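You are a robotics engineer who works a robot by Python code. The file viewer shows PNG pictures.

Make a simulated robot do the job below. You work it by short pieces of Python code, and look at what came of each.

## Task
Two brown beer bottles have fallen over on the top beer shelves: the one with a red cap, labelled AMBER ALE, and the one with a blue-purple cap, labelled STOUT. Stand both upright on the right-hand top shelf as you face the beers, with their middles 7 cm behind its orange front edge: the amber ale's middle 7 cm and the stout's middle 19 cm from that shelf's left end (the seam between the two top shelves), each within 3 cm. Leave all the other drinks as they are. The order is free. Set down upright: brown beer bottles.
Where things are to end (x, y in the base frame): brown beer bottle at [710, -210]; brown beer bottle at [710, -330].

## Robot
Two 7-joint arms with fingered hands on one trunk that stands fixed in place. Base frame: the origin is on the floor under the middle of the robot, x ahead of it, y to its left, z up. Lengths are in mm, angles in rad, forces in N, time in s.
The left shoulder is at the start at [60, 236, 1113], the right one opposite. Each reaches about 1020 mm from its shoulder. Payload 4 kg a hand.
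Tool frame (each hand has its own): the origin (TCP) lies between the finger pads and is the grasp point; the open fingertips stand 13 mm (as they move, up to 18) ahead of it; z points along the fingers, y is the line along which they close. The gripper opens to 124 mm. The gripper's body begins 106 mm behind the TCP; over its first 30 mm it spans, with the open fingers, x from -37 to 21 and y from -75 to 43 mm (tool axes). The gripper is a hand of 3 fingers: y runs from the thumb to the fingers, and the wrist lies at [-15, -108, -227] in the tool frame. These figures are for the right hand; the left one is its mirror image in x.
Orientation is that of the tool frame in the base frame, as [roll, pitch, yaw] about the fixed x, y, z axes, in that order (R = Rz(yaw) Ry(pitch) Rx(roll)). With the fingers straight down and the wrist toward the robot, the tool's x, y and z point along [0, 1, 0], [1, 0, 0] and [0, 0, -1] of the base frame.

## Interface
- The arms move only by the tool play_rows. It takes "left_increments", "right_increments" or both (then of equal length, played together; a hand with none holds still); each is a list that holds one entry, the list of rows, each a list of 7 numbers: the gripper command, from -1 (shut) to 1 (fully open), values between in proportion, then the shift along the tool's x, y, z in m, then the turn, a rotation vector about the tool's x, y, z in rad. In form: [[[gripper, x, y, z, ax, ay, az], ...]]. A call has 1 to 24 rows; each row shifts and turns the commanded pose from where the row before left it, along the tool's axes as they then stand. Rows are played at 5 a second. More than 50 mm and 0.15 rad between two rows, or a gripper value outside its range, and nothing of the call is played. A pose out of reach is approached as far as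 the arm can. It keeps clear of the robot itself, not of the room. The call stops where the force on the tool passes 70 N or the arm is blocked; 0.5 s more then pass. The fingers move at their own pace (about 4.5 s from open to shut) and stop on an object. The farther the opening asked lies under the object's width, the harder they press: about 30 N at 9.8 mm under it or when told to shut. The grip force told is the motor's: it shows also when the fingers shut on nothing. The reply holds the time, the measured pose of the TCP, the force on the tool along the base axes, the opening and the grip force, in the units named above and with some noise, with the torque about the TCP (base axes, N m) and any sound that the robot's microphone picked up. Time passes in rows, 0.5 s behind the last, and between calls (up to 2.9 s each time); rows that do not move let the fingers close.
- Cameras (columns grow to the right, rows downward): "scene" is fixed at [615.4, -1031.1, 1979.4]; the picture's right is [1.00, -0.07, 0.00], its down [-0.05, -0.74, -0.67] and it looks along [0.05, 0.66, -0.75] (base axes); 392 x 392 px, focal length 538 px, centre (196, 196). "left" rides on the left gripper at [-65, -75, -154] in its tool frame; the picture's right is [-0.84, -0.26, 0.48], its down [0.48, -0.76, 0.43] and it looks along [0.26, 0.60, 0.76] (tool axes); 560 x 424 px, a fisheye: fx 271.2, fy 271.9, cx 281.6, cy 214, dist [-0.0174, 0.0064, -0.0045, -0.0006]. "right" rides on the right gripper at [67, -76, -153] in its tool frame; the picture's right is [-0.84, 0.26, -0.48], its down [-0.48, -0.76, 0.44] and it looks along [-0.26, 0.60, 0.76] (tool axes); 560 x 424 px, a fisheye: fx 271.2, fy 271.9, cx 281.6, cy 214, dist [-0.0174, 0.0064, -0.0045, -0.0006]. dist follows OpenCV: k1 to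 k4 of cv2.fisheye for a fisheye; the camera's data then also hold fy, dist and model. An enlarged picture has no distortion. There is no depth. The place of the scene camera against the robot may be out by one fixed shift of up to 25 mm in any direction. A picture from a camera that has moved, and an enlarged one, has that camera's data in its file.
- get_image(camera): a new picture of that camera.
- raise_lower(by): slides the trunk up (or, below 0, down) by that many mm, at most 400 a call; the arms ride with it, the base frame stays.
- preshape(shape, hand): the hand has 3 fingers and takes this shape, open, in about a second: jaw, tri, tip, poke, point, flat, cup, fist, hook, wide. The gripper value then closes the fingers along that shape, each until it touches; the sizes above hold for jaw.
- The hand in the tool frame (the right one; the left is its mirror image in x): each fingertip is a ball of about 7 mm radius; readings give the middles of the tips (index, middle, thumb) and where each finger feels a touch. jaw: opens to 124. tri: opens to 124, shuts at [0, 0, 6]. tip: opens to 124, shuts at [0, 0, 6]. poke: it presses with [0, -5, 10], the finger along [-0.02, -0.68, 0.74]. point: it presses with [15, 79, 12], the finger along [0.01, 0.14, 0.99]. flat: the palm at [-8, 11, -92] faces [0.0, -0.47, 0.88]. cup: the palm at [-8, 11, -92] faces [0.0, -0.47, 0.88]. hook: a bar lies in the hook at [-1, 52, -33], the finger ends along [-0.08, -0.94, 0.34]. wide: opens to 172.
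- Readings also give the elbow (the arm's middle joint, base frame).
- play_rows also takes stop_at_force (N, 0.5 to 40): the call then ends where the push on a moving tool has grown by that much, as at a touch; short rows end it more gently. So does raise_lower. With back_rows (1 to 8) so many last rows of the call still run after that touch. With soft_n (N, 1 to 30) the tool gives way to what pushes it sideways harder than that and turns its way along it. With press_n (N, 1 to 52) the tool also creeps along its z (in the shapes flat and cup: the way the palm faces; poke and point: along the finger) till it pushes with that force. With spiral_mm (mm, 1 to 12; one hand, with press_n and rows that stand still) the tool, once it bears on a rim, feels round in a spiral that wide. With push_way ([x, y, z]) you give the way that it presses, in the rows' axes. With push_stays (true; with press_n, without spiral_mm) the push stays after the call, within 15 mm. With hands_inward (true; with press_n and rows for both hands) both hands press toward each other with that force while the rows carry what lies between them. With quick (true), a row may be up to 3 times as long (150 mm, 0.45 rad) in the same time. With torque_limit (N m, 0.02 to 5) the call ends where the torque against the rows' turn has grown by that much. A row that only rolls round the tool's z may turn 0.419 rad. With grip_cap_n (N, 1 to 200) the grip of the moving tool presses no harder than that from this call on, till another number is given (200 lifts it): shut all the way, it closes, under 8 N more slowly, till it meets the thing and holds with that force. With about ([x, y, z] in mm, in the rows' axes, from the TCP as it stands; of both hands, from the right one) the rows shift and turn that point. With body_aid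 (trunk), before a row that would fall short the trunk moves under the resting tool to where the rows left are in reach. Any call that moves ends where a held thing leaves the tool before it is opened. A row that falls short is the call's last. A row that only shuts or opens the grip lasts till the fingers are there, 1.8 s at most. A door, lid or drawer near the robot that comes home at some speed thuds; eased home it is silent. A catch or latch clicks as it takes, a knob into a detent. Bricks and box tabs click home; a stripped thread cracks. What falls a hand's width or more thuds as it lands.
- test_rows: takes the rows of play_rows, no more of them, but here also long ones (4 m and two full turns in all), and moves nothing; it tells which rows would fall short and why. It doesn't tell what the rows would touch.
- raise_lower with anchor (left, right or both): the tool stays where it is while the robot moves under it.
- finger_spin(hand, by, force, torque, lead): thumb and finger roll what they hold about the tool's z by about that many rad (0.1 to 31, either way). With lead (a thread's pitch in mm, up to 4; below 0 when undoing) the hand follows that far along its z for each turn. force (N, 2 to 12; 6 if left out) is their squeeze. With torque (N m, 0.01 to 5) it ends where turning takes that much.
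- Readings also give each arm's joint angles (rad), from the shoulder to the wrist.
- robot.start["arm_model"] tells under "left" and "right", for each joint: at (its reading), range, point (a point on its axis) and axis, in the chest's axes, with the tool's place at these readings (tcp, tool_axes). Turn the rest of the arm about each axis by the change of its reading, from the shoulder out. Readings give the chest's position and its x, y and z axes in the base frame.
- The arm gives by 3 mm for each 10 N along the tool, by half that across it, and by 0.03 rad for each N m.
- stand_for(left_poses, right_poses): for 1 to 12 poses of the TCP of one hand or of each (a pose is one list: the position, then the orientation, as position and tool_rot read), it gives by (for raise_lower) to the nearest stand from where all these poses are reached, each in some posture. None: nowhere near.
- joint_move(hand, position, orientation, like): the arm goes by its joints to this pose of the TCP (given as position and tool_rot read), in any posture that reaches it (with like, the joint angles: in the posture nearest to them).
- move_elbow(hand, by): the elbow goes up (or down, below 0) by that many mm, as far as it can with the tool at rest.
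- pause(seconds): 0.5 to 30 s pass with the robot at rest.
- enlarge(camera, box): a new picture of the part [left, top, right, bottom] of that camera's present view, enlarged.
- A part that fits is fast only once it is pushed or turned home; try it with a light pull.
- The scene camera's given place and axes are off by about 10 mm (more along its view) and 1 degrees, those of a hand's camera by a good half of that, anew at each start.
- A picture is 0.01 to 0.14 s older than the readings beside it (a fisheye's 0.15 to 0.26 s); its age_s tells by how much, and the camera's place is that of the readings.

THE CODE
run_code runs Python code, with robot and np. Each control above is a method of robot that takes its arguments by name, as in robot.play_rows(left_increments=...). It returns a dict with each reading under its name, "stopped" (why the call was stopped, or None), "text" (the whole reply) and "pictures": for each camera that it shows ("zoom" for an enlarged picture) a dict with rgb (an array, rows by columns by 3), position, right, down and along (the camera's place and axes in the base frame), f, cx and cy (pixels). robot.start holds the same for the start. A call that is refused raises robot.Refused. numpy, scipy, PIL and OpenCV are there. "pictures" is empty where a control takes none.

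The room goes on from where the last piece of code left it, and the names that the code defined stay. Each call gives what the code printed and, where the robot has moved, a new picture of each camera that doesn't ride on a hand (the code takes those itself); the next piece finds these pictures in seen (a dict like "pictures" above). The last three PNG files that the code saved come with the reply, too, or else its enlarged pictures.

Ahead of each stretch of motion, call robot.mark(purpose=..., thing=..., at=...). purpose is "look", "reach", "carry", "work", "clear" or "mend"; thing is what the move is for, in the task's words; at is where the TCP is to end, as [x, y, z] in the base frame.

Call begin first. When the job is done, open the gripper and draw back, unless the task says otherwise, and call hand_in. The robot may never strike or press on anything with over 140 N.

Request:
begin()

```text
The code runs in /workdir/runs/start0.
clock: 0.0
left_position: [555.1, 107.5, 1249.9]
left_tool_rot: [-3.139, 0.001, 1.572]
left_contact_force: [-0.8, -0.9, 0.0]
left_moment: [0.0, -0.02, 0.0]
left_finger_gap: 123.8
left_gripper_force: 0.0
left_shape: jaw
left_fingertips: [[-8.4, 69.0, 5.4], [8.5, 69.1, 5.5], [0.1, -68.7, 2.5]]
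left_joint angles: [-0.511, 0.12, 0.033, 1.789, -0.756, 0.927, 0.798]
left_elbow: [134.2, 327.3, 1495.9]
right_position: [515.1, -377.7, 1216.4]
right_tool_rot: [-3.141, 0.0, 1.57]
right_contact_force: [-0.5, -0.2, -0.5]
right_moment: [-0.01, 0.05, -0.02]
right_finger_gap: 123.9
right_gripper_force: 0.0
right_shape: jaw
right_fingertips: [[7.9, 69.0, 4.6], [-9.6, 69.2, 4.7], [0.2, -68.9, 1.5]]
right_joint angles: [0.223, -0.159, 0.108, 1.925, -0.298, 0.702, -0.065]
right_elbow: [35.4, -363.2, 1488.2]
trunk travel left (down, up): [-476.0, 114.0]
chest position: [1.9, 0.5, 1114.2]
chest axes: [[1.0, -0.0002, -0.0011], [0.0002, 1.0, 0.0004], [0.0011, -0.0004, 1.0]]
at 0 s; pictures: scene
```

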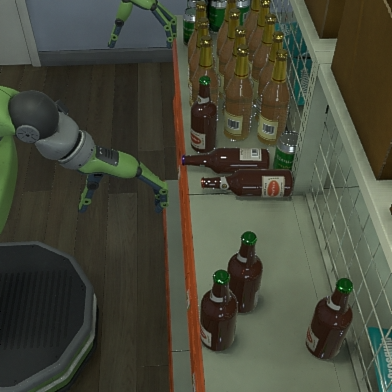

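```python
from PIL import Image
import json
print(robot.start.keys())
print(robot.start['arm_model'])
P={}
for c in ['scene','left','right']:
    r=robot.get_image(camera=c)
    p=r['pictures'][c]; P[c]=p
    print(c,{k:v for k,v in p.items() if k!='rgb'})
    im=Image.fromarray(p['rgb']); im=im.resize((im.width*2,im.height*2),Image.LANCZOS); im.save(f'{c}0.png')
```

```text
dict_keys(['stopped', 'text', 'clock', 'left_position', 'left_tool_rot', 'left_contact_force', 'left_moment', 'left_finger_gap', 'left_gripper_force', 'left_shape', 'left_fingertips', 'left_joint angles', 'left_elbow', 'right_position', 'right_tool_rot', 'right_contact_force', 'right_moment', 'right_finger_gap', 'right_gripper_force', 'right_shape', 'right_fingertips', 'right_joint angles', 'right_elbow', 'trunk travel left (down, up)', 'chest position', 'chest axes', 'pictures', 'arm_model'])
{'left': {'at': [-0.51051, 0.12025, 0.03246, 1.78896, -0.75573, 0.92607, 0.79831], 'range': [[-2.25147, 2.25147], [-1.46608, 2.05949], [-2.56563, 2.56563], [0.03491, 2.56563], [-2.86234, 2.86234], [-2.00713, 2.00713], [-3.00197, 3.00197]], 'point': [[58.9, 177.0, -161.4], [58.7, 236.1, 0.3], [71.1, 270.2, 113.9], [133.3, 329.1, 381.6], [240.4, 267.6, 401.6], [444.3, 123.0, 365.4], [486.5, 122.9, 309.6]], 'axis': [[-0.0011, 0.3433, 0.9392], [0.489, 0.8194, -0.299], [-0.1035, -0.2858, -0.9527], [0.5169, 0.8029, -0.297], [-0.8072, 0.5726, 0.1432], [0.5717, 0.698, 0.4313], [-0.6027, 0.0005, 0.798]], 'slides': [False, False, False, False, False, False, False], 'tcp': [552.1, 107.7, 138.8], 'tool_axes': [[0.0002, 1.0, -0.0005], [1.0, -0.0002, 0.0011], [0.0011, -0.0005, -1.0]]}, 'right': {'at': [0.22253, -0.159, 0.10908, 1.9244, -0.29932, 0.7018, -0.06493], 'range': [[-2.25147, 2.25147], [-1.46608, 2.05949], [-2.56563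, 2.56563], [0.03491, 2.56563], [-2.86234, 2.86234], [-2.00713, 2.00713], [-3.00197, 3.00197]], 'point': [[58.9, -176.2, -161.2], [58.7, -235.1, 0.5], [40.2, -271.5, 112.5], [35.4, -362.7, 378.3], [158.8, -381.1, 388.2], [404.9, -391.8, 332.4], [447.1, -391.8, 276.5]], 'axis': [[0.0011, 0.3425, -0.9395], [0.2203, 0.9164, 0.3343], [-0.1556, -0.3053, 0.9395], [0.1143, 0.9391, 0.3241], [0.9744, -0.0423, -0.2209], [0.052, 0.9979, 0.0385], [0.6028, -0.0007, -0.7979]], 'slides': [False, False, False, False, False, False, False], 'tcp': [512.8, -376.9, 105.8], 'tool_axes': [[0.0002, 1.0, -0.0007], [1.0, -0.0002, 0.0012], [0.0012, -0.0007, -1.0]]}}
scene {'position': array([  615.4, -1031.1,  1979.4]), 'right': array([ 0.9975, -0.0712,  0.    ]), 'down': array([-0.0531, -0.7443, -0.6657]), 'along': array([ 0.0474,  0.6641, -0.7462]), 'f': 538.5, 'cx': 196.0, 'cy': 196.0, 'age_s': 0.036}
left {'position': array([ 480.5,   41.6, 1405.3]), 'right': array([-0.2575, -0.8372, -0.4825]), 'down': array([-0.76  ,  0.484 , -0.4339]), 'along': array([ 0.5968,  0.2549, -0.7609]), 'f': 271.2, 'cx': 281.6, 'cy': 214.0, 'fy': 271.9, 'dist': array([-0.0174,  0.0064, -0.0045, -0.0006]), 'model': 'fisheye', 'age_s': 0.161}
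right {'position': array([ 438.3, -310.3, 1369.7]), 'right': array([ 0.257 , -0.8365,  0.484 ]), 'down': array([-0.7601, -0.4842, -0.4333]), 'along': array([ 0.5968, -0.2566, -0.7603]), 'f': 271.2, 'cx': 281.6, 'cy': 214.0, 'fy': 271.9, 'dist': array([-0.0174,  0.0064, -0.0045, -0.0006]), 'model': 'fisheye', 'age_s': 0.203}
at 0 s; pictures: scene0.png, left0.png, right0.png
```

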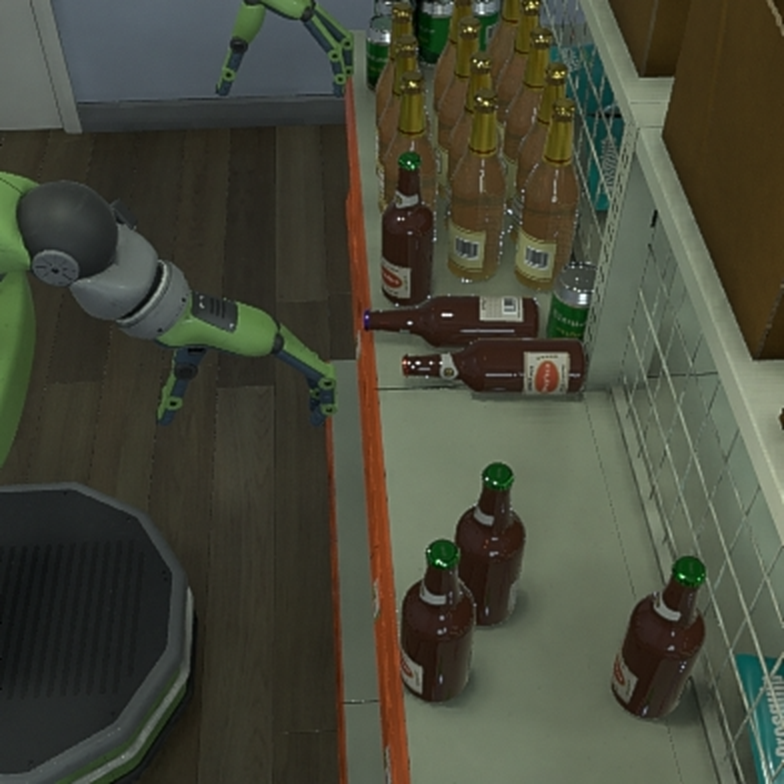

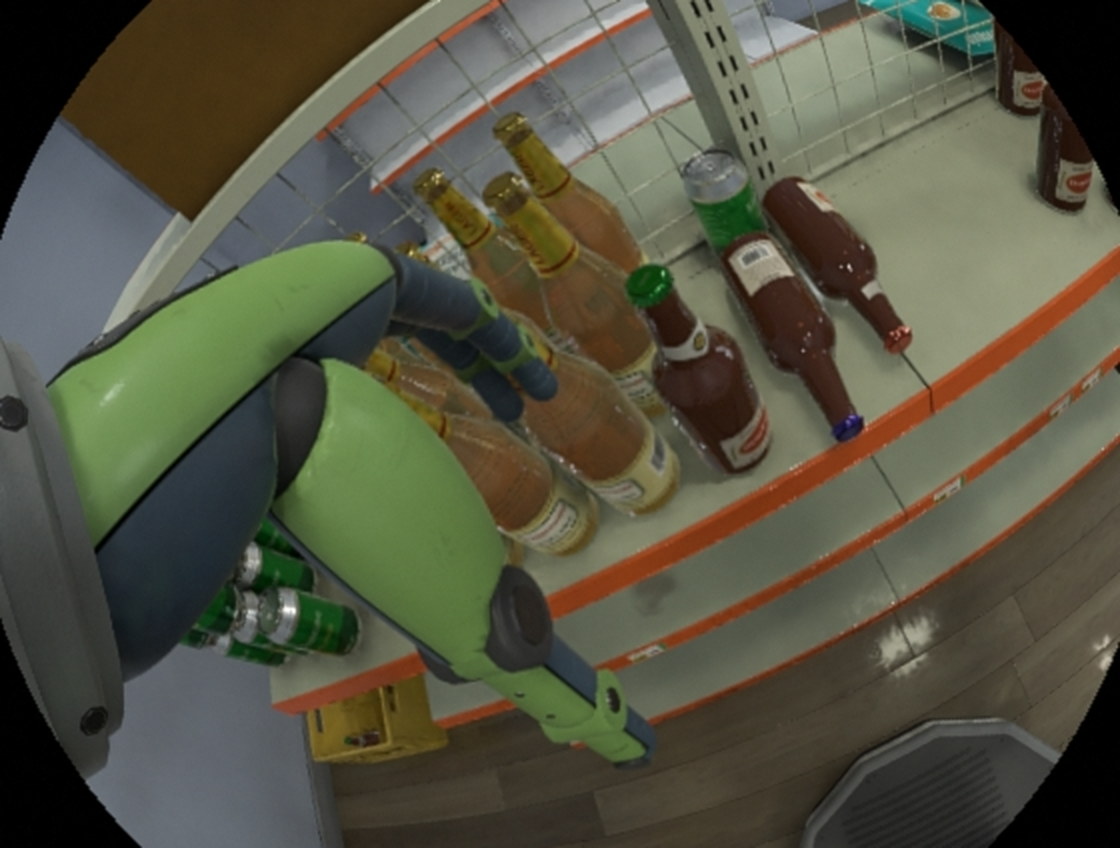

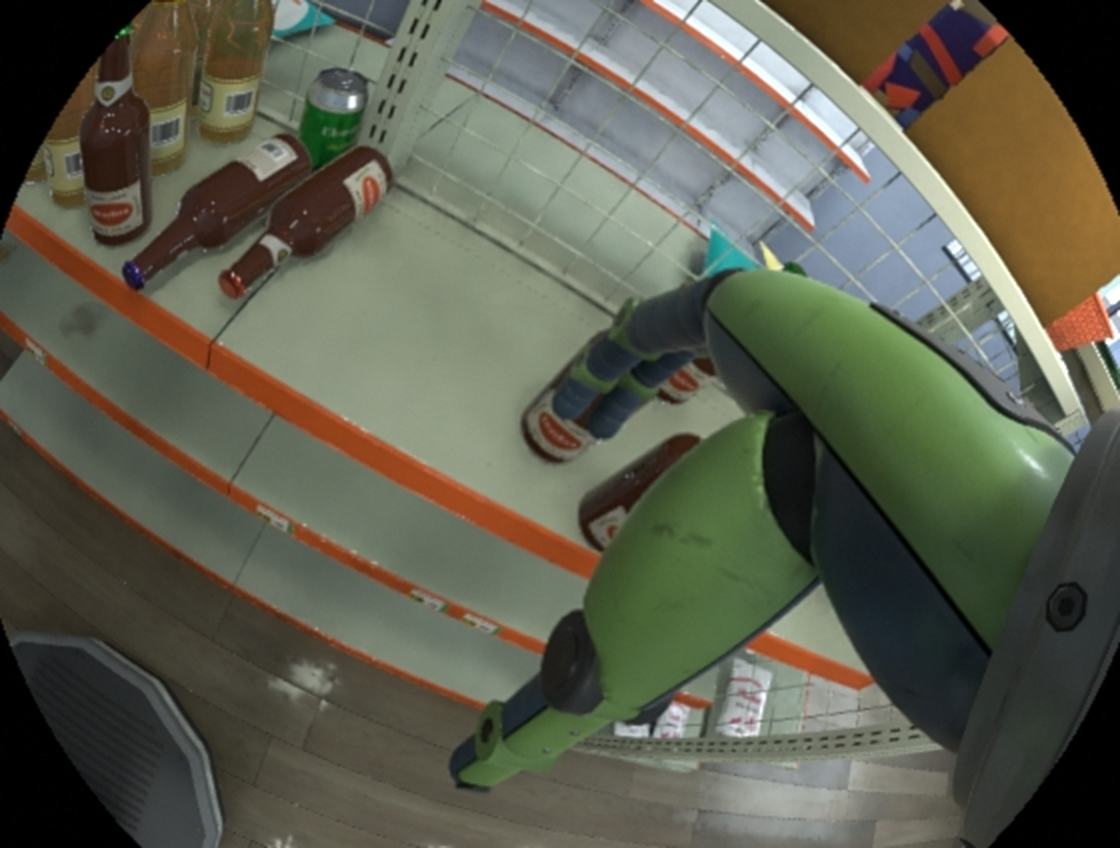

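```python
Z={}
def zoom(c,box,name):
    r=robot.enlarge(camera=c,box=box)
    p=r['pictures']['zoom']; Z[name]=p
    print(name,p['rgb'].shape,{k:v for k,v in p.items() if k!='rgb'})
    im=Image.fromarray(p['rgb']); im=im.resize((im.width*2,im.height*2),Image.LANCZOS); im.save(f'{name}.png')
    return p
zoom('scene',[170,100,310,240],'zs')
zoom('left',[320,60,490,230],'zl')
zoom('right',[40,20,210,190],'zr')
```

```text
zs (392, 392, 3) {'position': array([  615.4, -1031.1,  1979.4]), 'right': array([ 0.9975, -0.0712,  0.    ]), 'down': array([-0.0531, -0.7443, -0.6657]), 'along': array([ 0.0474,  0.6641, -0.7462]), 'f': 1507.8, 'cx': 72.8, 'cy': 268.8, 'age_s': 0.036}
zl (560, 560, 3) {'position': array([ 480.5,   41.6, 1405.3]), 'right': array([-0.2575, -0.8372, -0.4825]), 'down': array([-0.76  ,  0.484 , -0.4339]), 'along': array([ 0.5968,  0.2549, -0.7609]), 'f': 544.0, 'cx': -77.9, 'cy': 494.5, 'age_s': 0.161}
zr (560, 560, 3) {'position': array([ 438.3, -310.3, 1369.7]), 'right': array([ 0.257 , -0.8365,  0.484 ]), 'down': array([-0.7601, -0.4842, -0.4333]), 'along': array([ 0.5968, -0.2566, -0.7603]), 'f': 272.7, 'cx': 584.5, 'cy': 584.5, 'age_s': 0.203}
at 0 s; pictures: zs.png, zl.png, zr.png
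```

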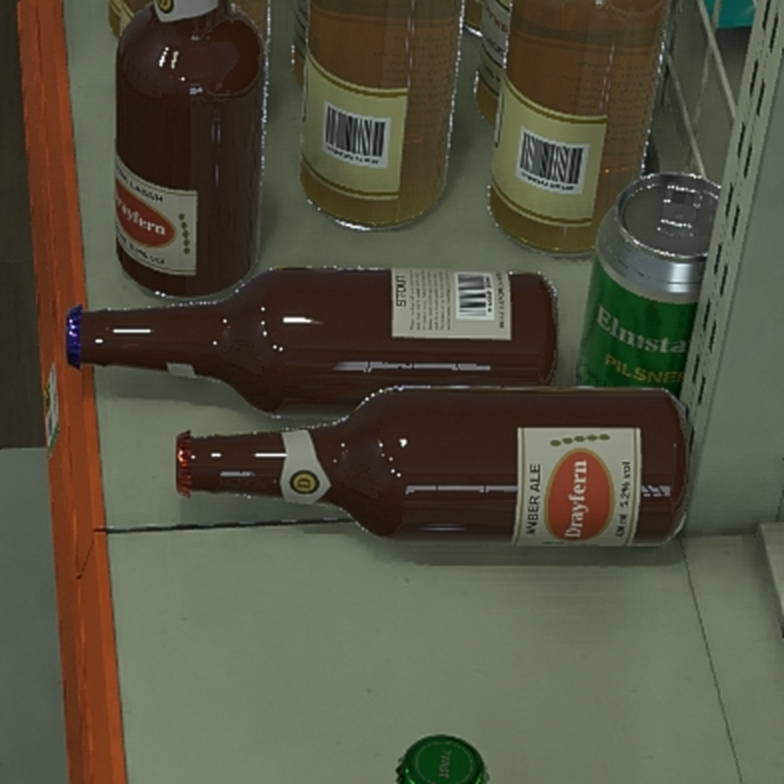

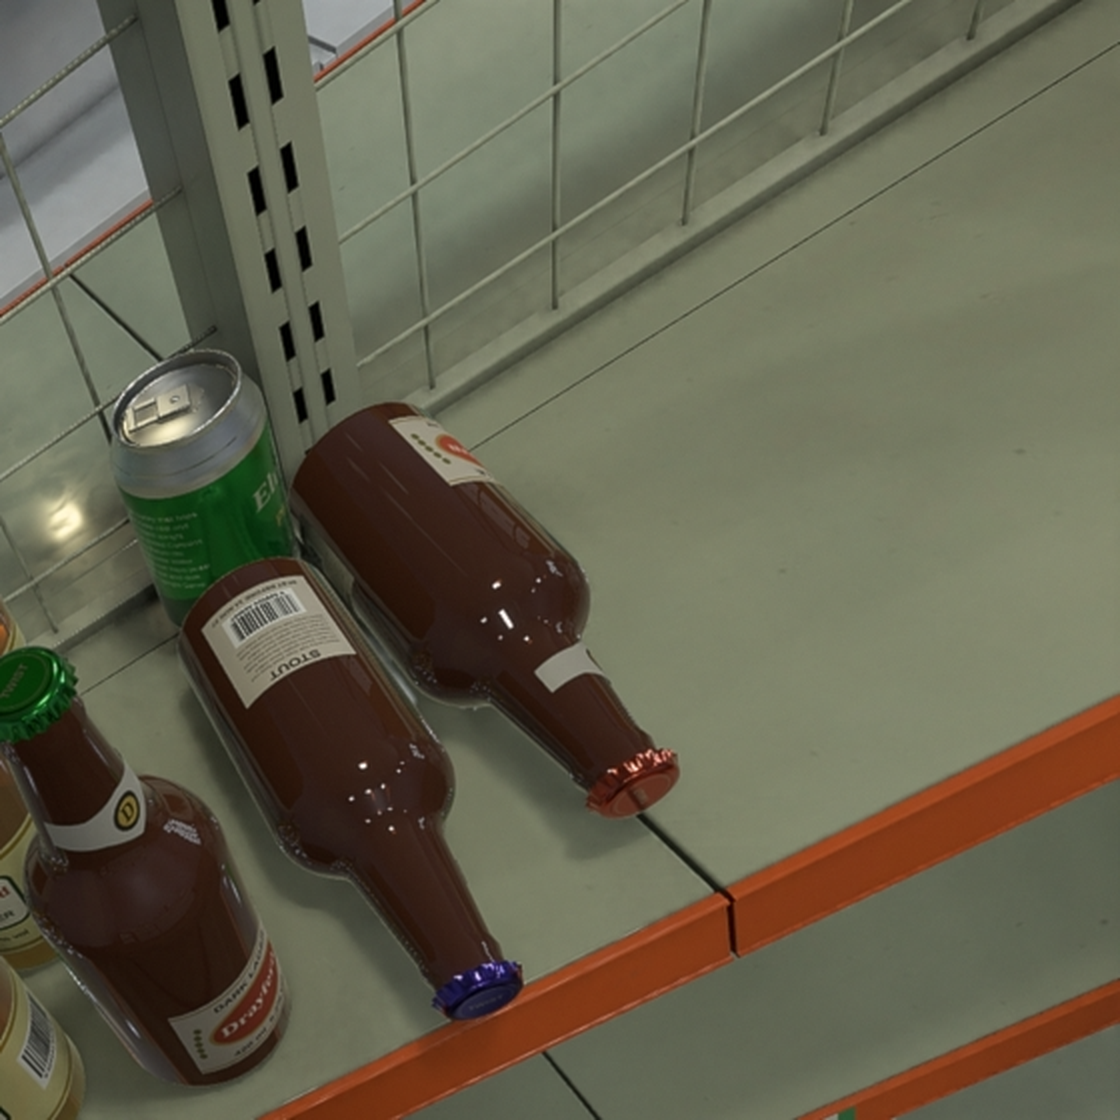

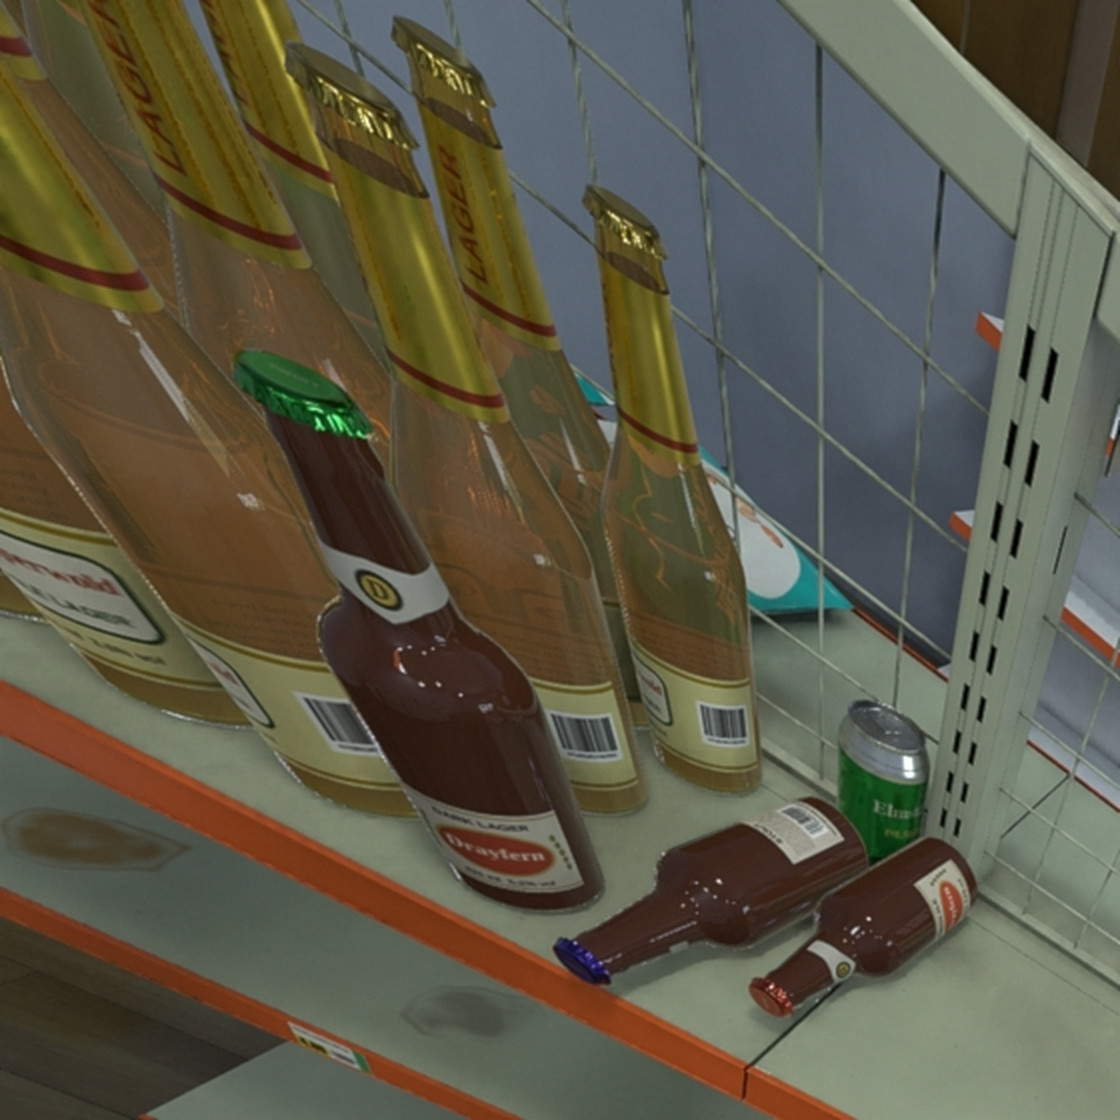

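```python
import cv2
from scipy.spatial.transform import Rotation as Rot
np.set_printoptions(precision=3,suppress=True,linewidth=150)
def ray(p,u,v,s=2):
    u=u/s; v=v/s
    if p.get('model')=='fisheye':
        K=np.array([[p['f'],0,p['cx']],[0,p['fy'],p['cy']],[0,0,1.]])
        x,y=cv2.fisheye.undistortPoints(np.array([[[u,v]]],float),K,np.array(p['dist']))[0,0]
    else:
        x=(u-p['cx'])/p['f']; y=(v-p['cy'])/p['f']
    d=x*p['right']+y*p['down']+p['along']
    return np.array(p['position'],float),d/np.linalg.norm(d)
def proj(p,X,s=2):
    d=np.array(X,float)-p['position']
    c=np.array([d@p['right'],d@p['down'],d@p['along']])
    if p.get('model')=='fisheye':
        r=np.hypot(c[0],c[1]); th=np.arctan2(r,c[2]); k=p['dist']
        td=th*(1+k[0]*th**2+k[1]*th**4+k[2]*th**6+k[3]*th**8)
        return np.array([p['cx']+p['f']*td*c[0]/r,p['cy']+p['fy']*td*c[1]/r])*s
    return np.array([p['cx']+p['f']*c[0]/c[2],p['cy']+p['f']*c[1]/c[2]])*s
def tri(rays):
    A=np.zeros((3,3));b=np.zeros(3)
    for o,d in rays:
        M=np.eye(3)-np.outer(d,d);A+=M;b+=M@o
    X=np.linalg.solve(A,b)
    return X,[round(float(np.linalg.norm(np.cross(X-o,d))),1) for o,d in rays]
def onz(p,u,v,z,s=2):
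    o,d=ray(p,u,v,s); return o+d*(z-o[2])/d[2]
F={'seam':[(Z['zs'],104,531),(Z['zl'],729,892),(Z['zr'],748,1069)],
'red':[(Z['zs'],179,463),(Z['zl'],643,790),(Z['zr'],768,997)],
'blue':[(Z['zs'],69,337),(Z['zl'],485,997),(Z['zr'],580,960)],
'green':[(P['scene'],409,159),(Z['zl'],18,685),(Z['zr'],297,378)],
'can':[(Z['zs'],668,213),(Z['zl'],178,398),(Z['zr'],887,726)],
'D':[(Z['zs'],306,484),(Z['zr'],845,969)],
'stoutlabel':[(Z['zs'],392,338),(Z['zl'],357,654),(Z['zr'],794,864)],
}
for k,v in F.items():
    R_=[ray(*a) for a in v]
    print(k,tri(R_),tri(R_[-2:]))
```

```text
seam (array([ 652.397, -133.667,  975.294]), [8.5, 5.9, 12.3]) (array([ 644.654, -134.145,  982.449]), [7.9, 7.9])
red (array([ 687.618, -124.573, 1008.349]), [7.3, 5.3, 10.0]) (array([ 679.269, -124.868, 1015.993]), [6.0, 6.0])
blue (array([ 644.387,  -43.269, 1009.248]), [6.4, 4.1, 8.8]) (array([ 638.494,  -44.708, 1014.618]), [5.4, 5.4])
green (array([ 705.471,   42.73 , 1191.996]), [7.6, 5.8, 10.7]) (array([ 694.931,   38.336, 1196.749]), [6.2, 6.2])
can (array([ 905.369,  -73.481, 1094.378]), [6.1, 6.8, 10.0]) (array([ 889.762,  -75.145, 1101.782]), [6.1, 6.1])
D (array([ 750.075, -128.624,  990.539]), [3.6, 3.6]) (array([ 750.075, -128.624,  990.539]), [3.6, 3.6])
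stoutlabel (array([ 786.892,  -78.111, 1031.673]), [7.1, 6.4, 10.7]) (array([ 775.248,  -79.581, 1039.865]), [6.6, 6.6])
at 0 s; pictures: none, as the robot has not moved
```

```python
zoom('scene',[60,130,190,260],'zs_rh')
zoom('scene',[90,0,220,130],'zs_lh')
zoom('scene',[180,200,372,392],'zs_rb')
```

```text
zs_rh (392, 392, 3) {'position': array([  615.4, -1031.1,  1979.4]), 'right': array([ 0.998, -0.071,  0.   ]), 'down': array([-0.053, -0.744, -0.666]), 'along': array([ 0.047,  0.664, -0.746]), 'f': 1623.8, 'cx': 410.1, 'cy': 199.0, 'age_s': 0.036}
zs_lh (392, 392, 3) {'position': array([  615.4, -1031.1,  1979.4]), 'right': array([ 0.998, -0.071,  0.   ]), 'down': array([-0.053, -0.744, -0.666]), 'along': array([ 0.047,  0.664, -0.746]), 'f': 1623.8, 'cx': 319.6, 'cy': 591.0, 'age_s': 0.036}
zs_rb (392, 392, 3) {'position': array([  615.4, -1031.1,  1979.4]), 'right': array([ 0.998, -0.071,  0.   ]), 'down': array([-0.053, -0.744, -0.666]), 'along': array([ 0.047,  0.664, -0.746]), 'f': 1099.4, 'cx': 32.7, 'cy': -8.2, 'age_s': 0.036}
at 0 s; pictures: zs_rh.png, zs_lh.png, zs_rb.png
```

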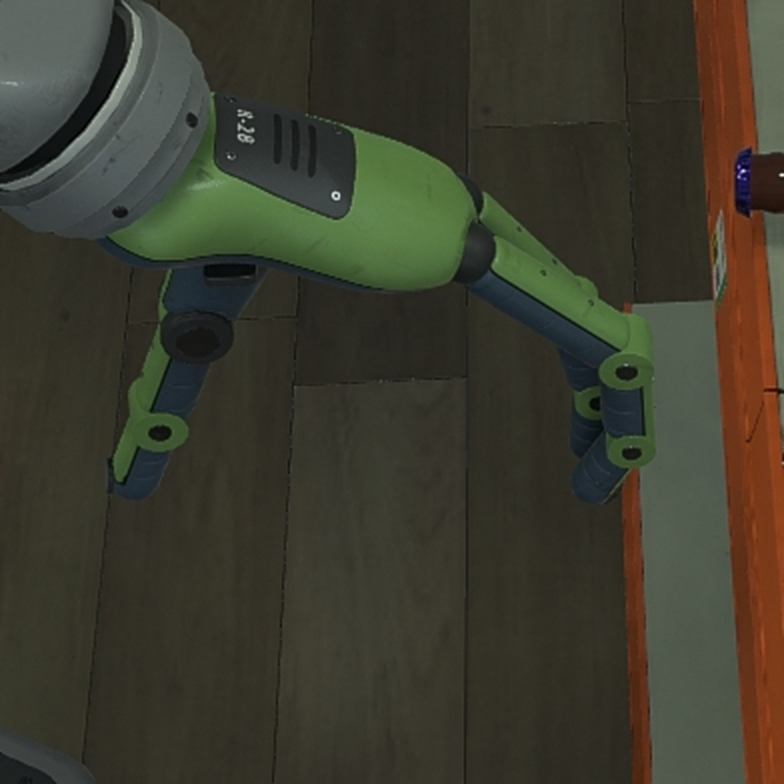

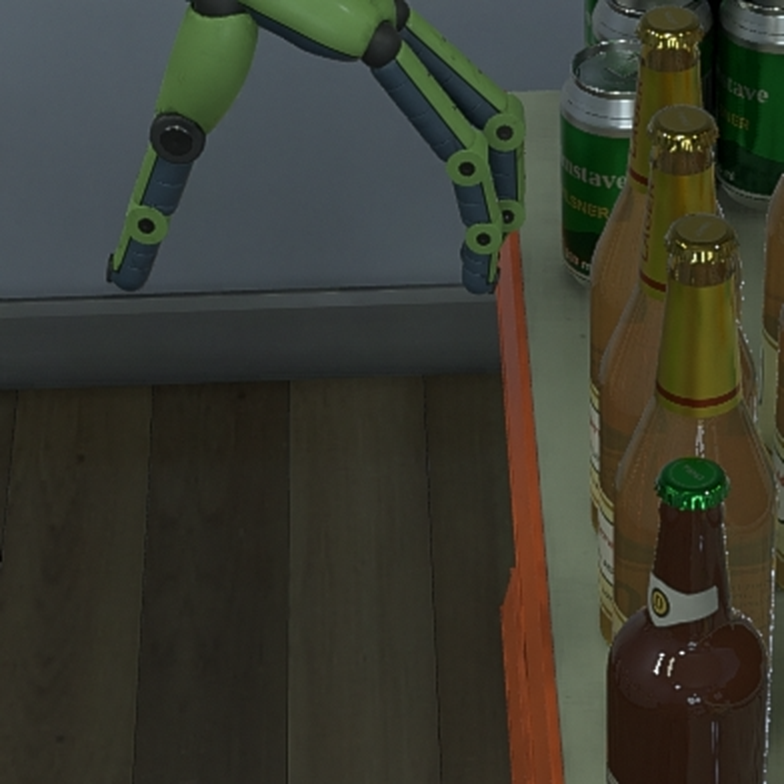

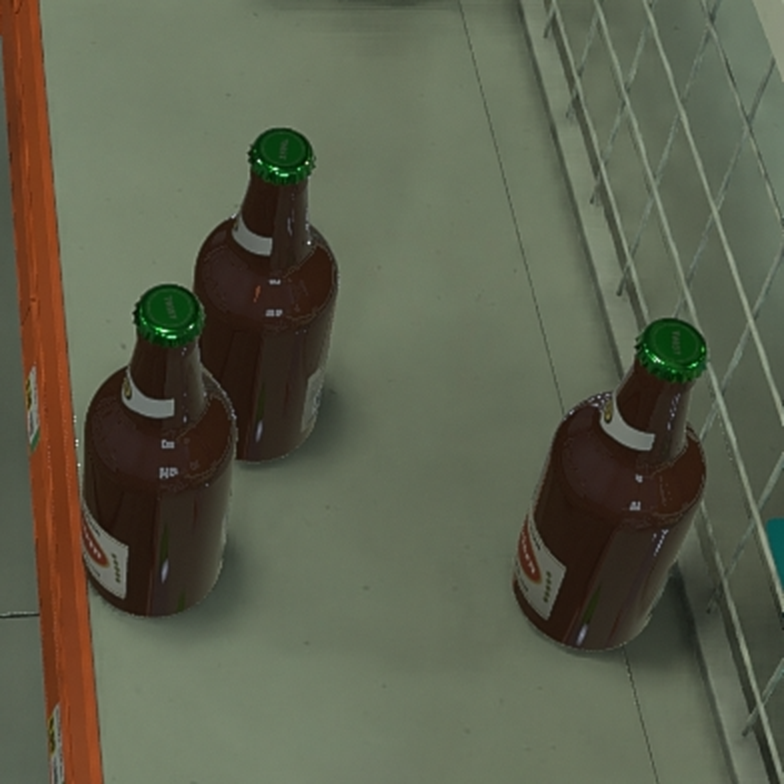

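```python
zoom('right',[170,140,440,410],'zr_f')
zoom('left',[130,130,400,400],'zl_f')
zoom('left',[440,0,560,120],'zl_rb')
```

```text
zr_f (560, 560, 3) {'position': array([ 438.3, -310.3, 1369.7]), 'right': array([ 0.257, -0.837,  0.484]), 'down': array([-0.76 , -0.484, -0.433]), 'along': array([ 0.597, -0.257, -0.76 ]), 'f': 395.5, 'cx': 218.2, 'cy': 132.4, 'age_s': 0.203}
zl_f (560, 560, 3) {'position': array([ 480.5,   41.6, 1405.3]), 'right': array([-0.258, -0.837, -0.482]), 'down': array([-0.76 ,  0.484, -0.434]), 'along': array([ 0.597,  0.255, -0.761]), 'f': 410.2, 'cx': 323.3, 'cy': 156.2, 'age_s': 0.161}
zl_rb (560, 560, 3) {'position': array([ 480.5,   41.6, 1405.3]), 'right': array([-0.258, -0.837, -0.482]), 'down': array([-0.76 ,  0.484, -0.434]), 'along': array([ 0.597,  0.255, -0.761]), 'f': 323.8, 'cx': -134.6, 'cy': 694.3, 'age_s': 0.161}
at 0 s; pictures: zr_f.png, zl_f.png, zl_rb.png
```

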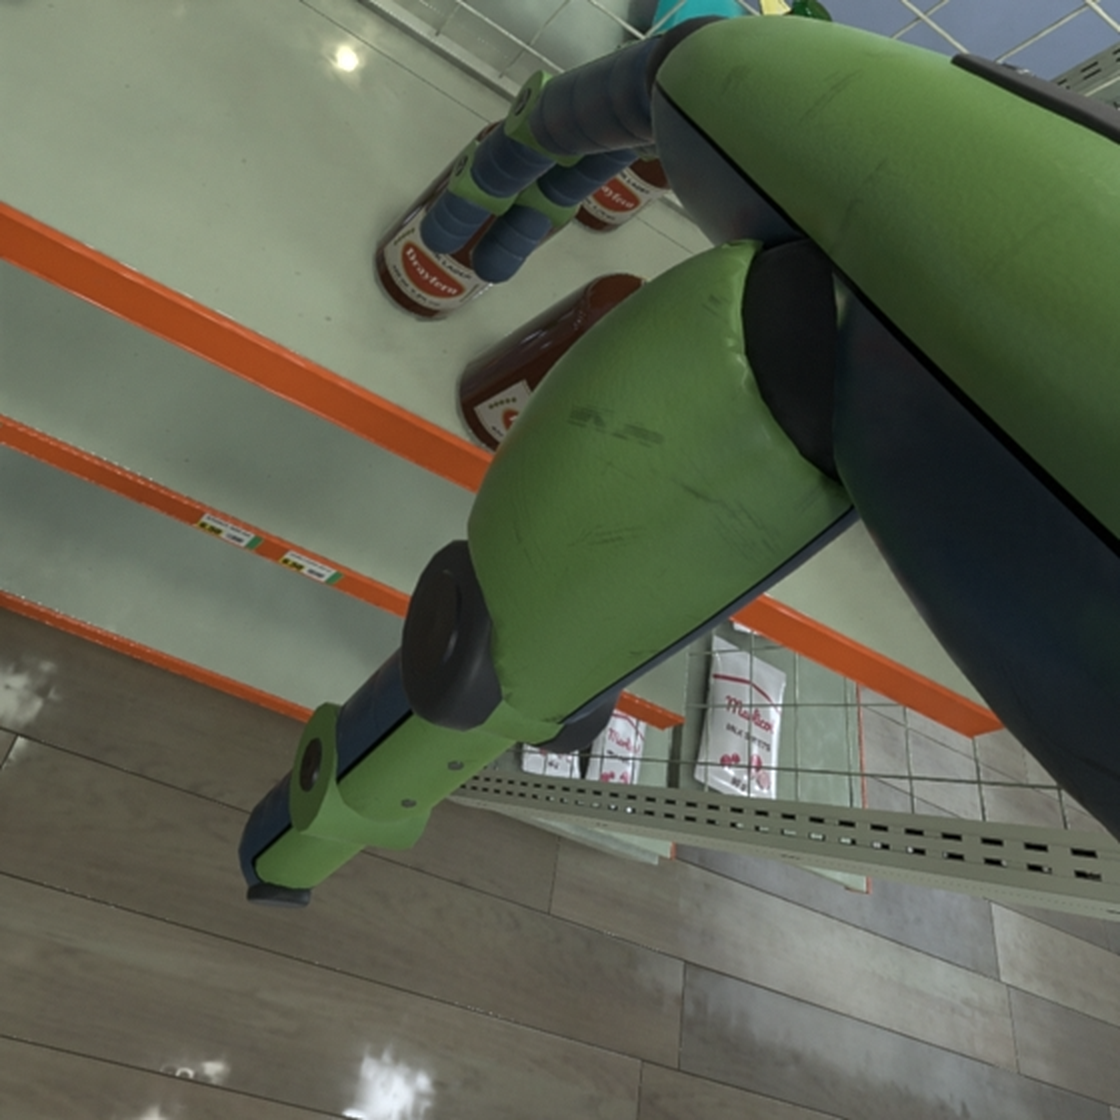

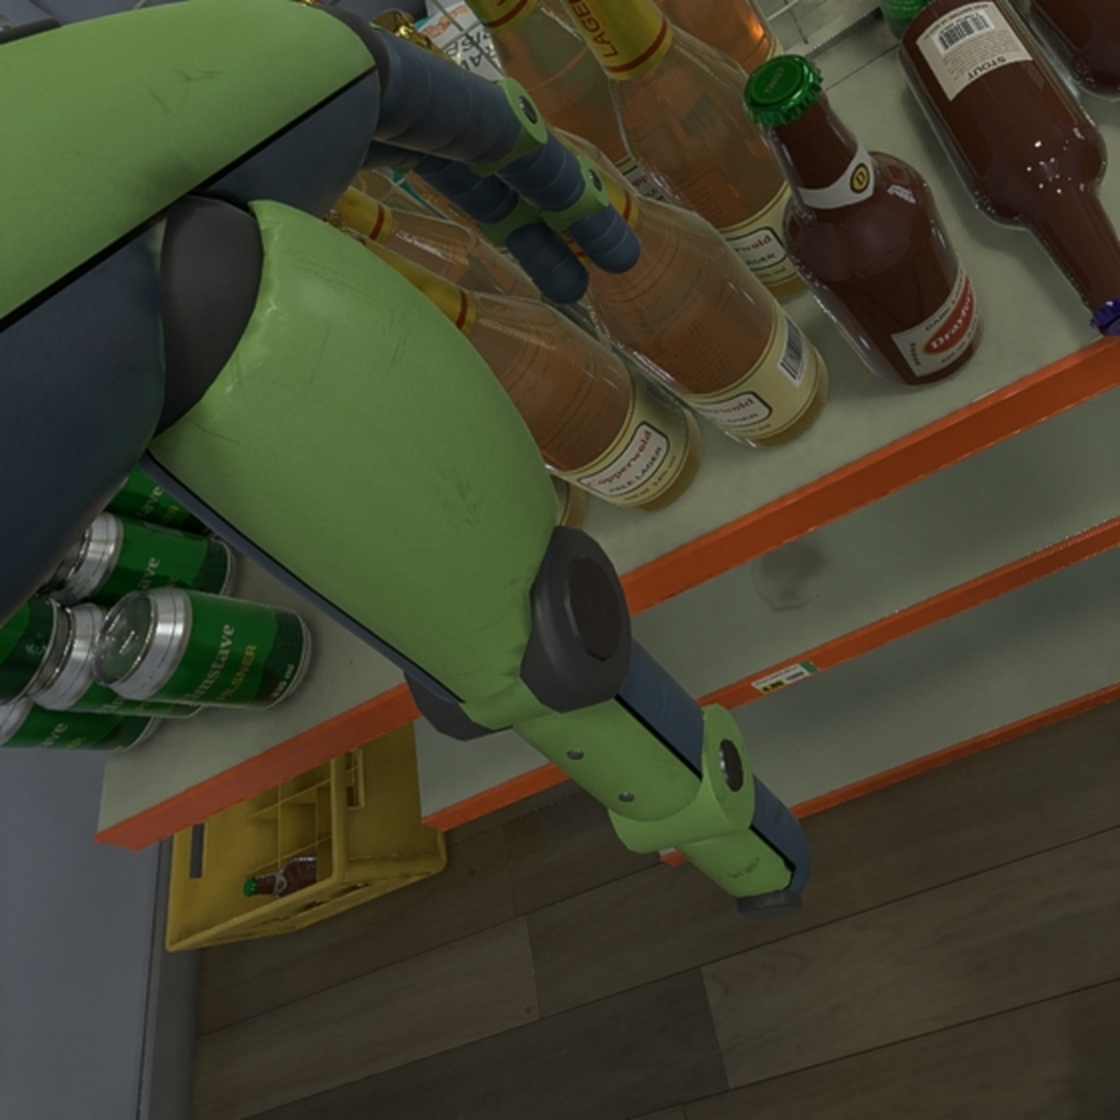

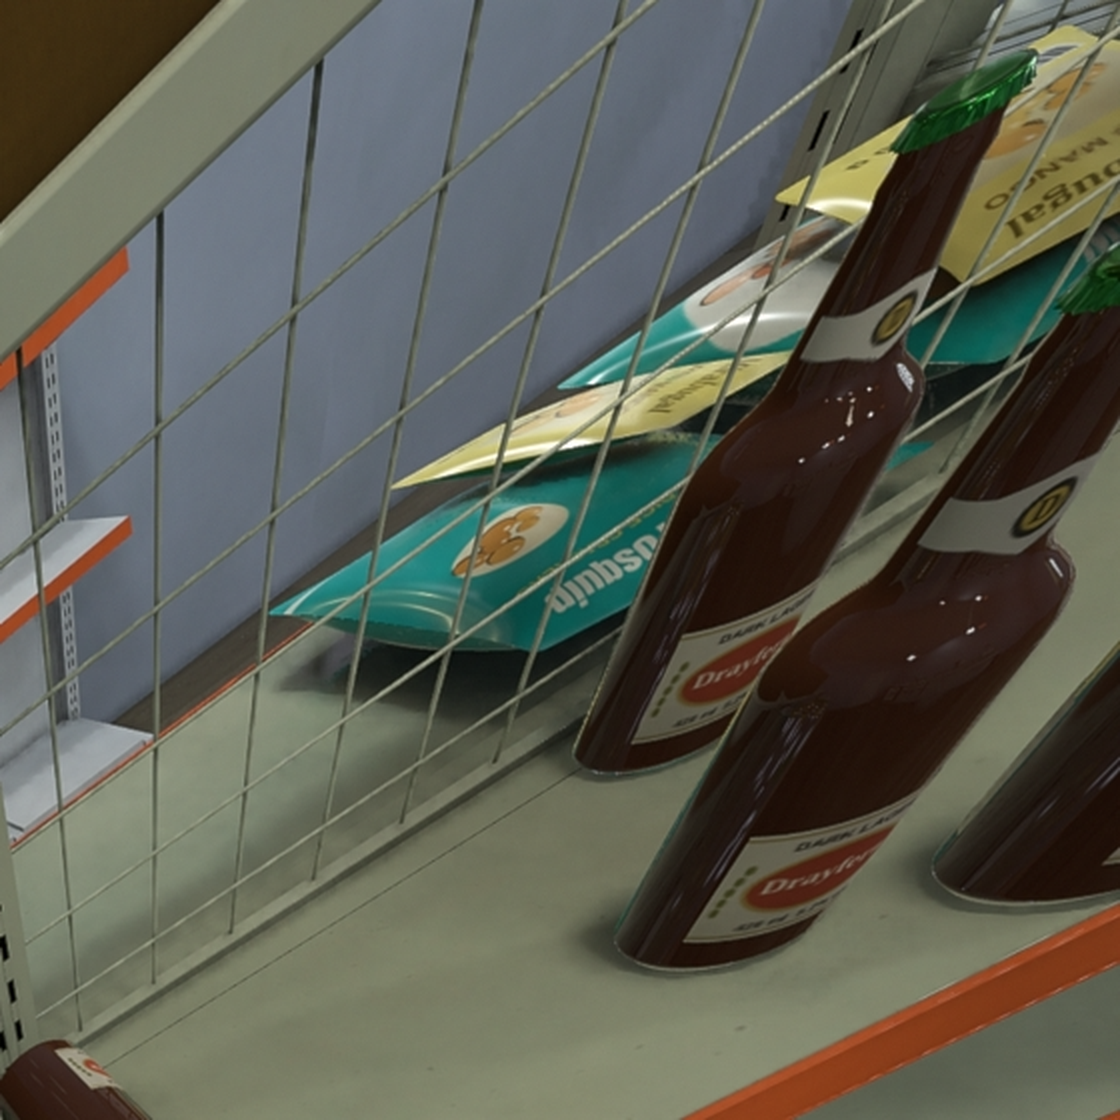

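```python
from scipy.optimize import least_squares
S=robot.start
def Rof(rpy): return Rot.from_euler('xyz',rpy).as_matrix()
def tips(r,h): return np.array(r[h+'_position'])+np.array(r[h+'_fingertips'])@Rof(r[h+'_tool_rot']).T
TR=tips(S,'right');TL=tips(S,'left')
def corr(p,c):
    q=dict(p); M=np.array([p['right'],p['down'],p['along']]).T
    q['position']=p['position']+M@c[:3]
    M2=M@Rot.from_rotvec(c[3:]).as_matrix()
    q['right'],q['down'],q['along']=M2.T
    return q
cam={'s':0,'l':1,'r':2}
Z['zs_full']=P['scene'];Z['zl_full']=P['left'];Z['zr_full']=P['right']
F={'seam':[('zs',104,531),('zl',729,892),('zr',748,1069)],
'seamlow':[('zl',734,955),('zr',745,1098)],
'red':[('zs',179,463),('zl',643,790),('zr',768,997)],
'blue':[('zs',69,337),('zl',485,997),('zr',580,960)],
'green':[('zs_lh',693,474),('zl_f',778,82),('zl',18,685),('zr',297,378)],
'can':[('zs',670,213),('zl',178,398),('zr',887,726)],
'stoutlabel':[('zs',392,338),('zl',357,654),('zr',794,864)],
'D':[('zs',306,484),('zr',845,969)],
'g3':[('zs_rb',672,343),('zl_rb',968,88)],
'gold3':[('zs_full',562,104),('zl_full',509,122),('zr',622,205)],
'gold2':[('zs_full',485,98),('zl_full',501,184),('zr',350,78)],
'seam2':[('zl_full',906,511),('zr_full',230,484)],
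}
known=[('zr_f',444,233,TR[0]),('zr_f',494,261,TR[1]),('zl_f',617,250,TL[0]),('zl_f',566,280,TL[1]),
('zs_rh',592,484,TR[1]),('zs_rh',137,480,TR[2]),('zs_lh',478,278,TL[0]),('zs_lh',130,274,TL[2]),
('zr_f',275,858,TR[2]),('zl_f',775,866,TL[2])]
edge=[('zr_f',0,201),('zr_f',494,454),('zr_f',1003,722),('zr',0,681),('zr',870,1120),('zl_f',620,575),('zl_f',1100,341),('zl_f',98,836),('zl',1120,695),('zl',260,1118),('zl_rb',1120,903),('zs',61,0),('zs',127,784),('zs_rb',103,784),('zs_lh',521,232)]
names=list(F)
def unpack(x): return x[:18].reshape(3,6),x[18],x[19:].reshape(-1,3)
def ang(n,u,v,X,C):
    o,d=ray(corr(Z[n],C[cam[n[1]]]),u,v); e=(X-o)/np.linalg.norm(X-o); return np.cross(d,e)
def res(x,show=False):
    C,h,X=unpack(x); r=[]
    for i,k in enumerate(names):
        for n,u,v in F[k]:
            e=ang(n,u,v,X[i],C)/(0.003 if 'full' in n else 0.0015); r+=list(e)
            if show: print(k,n,np.linalg.norm(e).round(1))
    for j,(n,u,v,T) in enumerate(known):
        e=ang(n,u,v,T,C)/(0.002 if n[1]=='s' else (0.006 if j<8 else 0.015)); r+=list(e)
        if show: print('tip',n,np.linalg.norm(e).round(1))
    for n,u,v in edge:
        o,d=ray(corr(Z[n],C[cam[n[1]]]),u,v); nn=np.cross([0,1,0],np.array([X[0][0],0,h])-o); nn/=np.linalg.norm(nn); r.append(d@nn/0.0015)
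        if show: print('edge',n,round(r[-1],1))
    r+=list((X[0]-[640,-140,h])/[3,3,0.3]); r+=list((X[1][:2]-X[0][:2])/2); r.append((X[-1][1]-X[0][1])/2)
    r+=list(C[0,:3]/15)+list(C[0,3:]/0.015)+list((C[1:,:3]/4).ravel())+list((C[1:,3:]/0.009).ravel())
    return np.array(r)
x0=np.concatenate([np.zeros(18),[980]]+[tri([ray(Z[n],u,v) for n,u,v in F[k]])[0] for k in names])
sol=least_squares(res,x0,loss='soft_l1')
C,H,X=unpack(sol.x); res(sol.x,True)
print(C,H)
for k,x in zip(names,X): print(k,x)
```

```text
seam zs 0.2
seam zl 1.4
seam zr 5.3
seamlow zl 0.6
seamlow zr 0.3
red zs 0.5
red zl 0.9
red zr 1.0
blue zs 0.9
blue zl 1.0
blue zr 1.8
green zs_lh 0.6
green zl_f 0.6
green zl 0.3
green zr 0.5
can zs 0.2
can zl 0.5
can zr 0.5
stoutlabel zs 0.1
stoutlabel zl 0.4
stoutlabel zr 0.4
D zs 0.0
D zr 0.0
g3 zs_rb 0.1
g3 zl_rb 0.1
gold3 zs_full 0.3
gold3 zl_full 0.7
gold3 zr 0.4
gold2 zs_full 0.7
gold2 zl_full 0.2
gold2 zr 0.2
seam2 zl_full 0.2
seam2 zr_full 0.3
tip zr_f 0.6
tip zr_f 0.2
tip zl_f 0.2
tip zl_f 0.5
tip zs_rh 0.5
tip zs_rh 0.1
tip zs_lh 0.3
tip zs_lh 0.1
tip zr_f 1.6
tip zl_f 0.8
edge zr_f 0.4
edge zr_f -1.3
edge zr_f 1.7
edge zr 2.1
edge zr -5.2
edge zl_f -1.9
edge zl_f -0.5
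edge zl_f 0.7
edge zl -0.4
edge zl -0.6
edge zl_rb -0.6
edge zs 0.1
edge zs -0.3
edge zs_rb -0.4
edge zs_lh -0.5
[[-6.174  6.126  7.116 -0.    -0.001 -0.001]
 [ 0.096  5.021  3.416  0.     0.001  0.006]
 [ 8.396 -5.904  3.242 -0.009  0.002 -0.003]] 970.0642092099498
seam [ 653.685 -135.881  969.935]
seamlow [ 643.765 -134.93   936.774]
red [ 687.08  -126.614 1003.395]
blue [ 644.881  -43.894 1002.589]
green [ 704.958   40.102 1188.696]
can [ 903.162  -77.448 1091.077]
stoutlabel [ 785.714  -81.044 1027.726]
D [ 740.972 -147.118 1006.6  ]
g3 [ 895.324 -552.822 1189.128]
gold3 [ 886.657   58.54  1242.853]
gold2 [ 799.357   83.451 1242.636]
seam2 [ 650.743 -136.587  621.016]
at 0 s; pictures: none, as the robot has not moved
```

```python
zoom('right',[50,110,140,200],'zr_seam')
zoom('right',[100,50,205,155],'zr_b')
zoom('left',[345,80,445,180],'zl_b')
```

```text
zr_seam (560, 560, 3) {'position': array([ 438.3, -310.3, 1369.7]), 'right': array([ 0.257, -0.837,  0.484]), 'down': array([-0.76 , -0.484, -0.433]), 'along': array([ 0.597, -0.257, -0.76 ]), 'f': 805.8, 'cx': 1026.3, 'cy': 532.7, 'age_s': 0.203}
zr_b (560, 560, 3) {'position': array([ 438.3, -310.3, 1369.7]), 'right': array([ 0.257, -0.837,  0.484]), 'down': array([-0.76 , -0.484, -0.433]), 'along': array([ 0.597, -0.257, -0.76 ]), 'f': 840.5, 'cx': 808.5, 'cy': 739.5, 'age_s': 0.203}
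zl_b (560, 560, 3) {'position': array([ 480.5,   41.6, 1405.3]), 'right': array([-0.258, -0.837, -0.482]), 'down': array([-0.76 ,  0.484, -0.434]), 'along': array([ 0.597,  0.255, -0.761]), 'f': 1046.4, 'cx': -251.1, 'cy': 678.4, 'age_s': 0.161}
at 0 s; pictures: zr_seam.png, zr_b.png, zl_b.png
```

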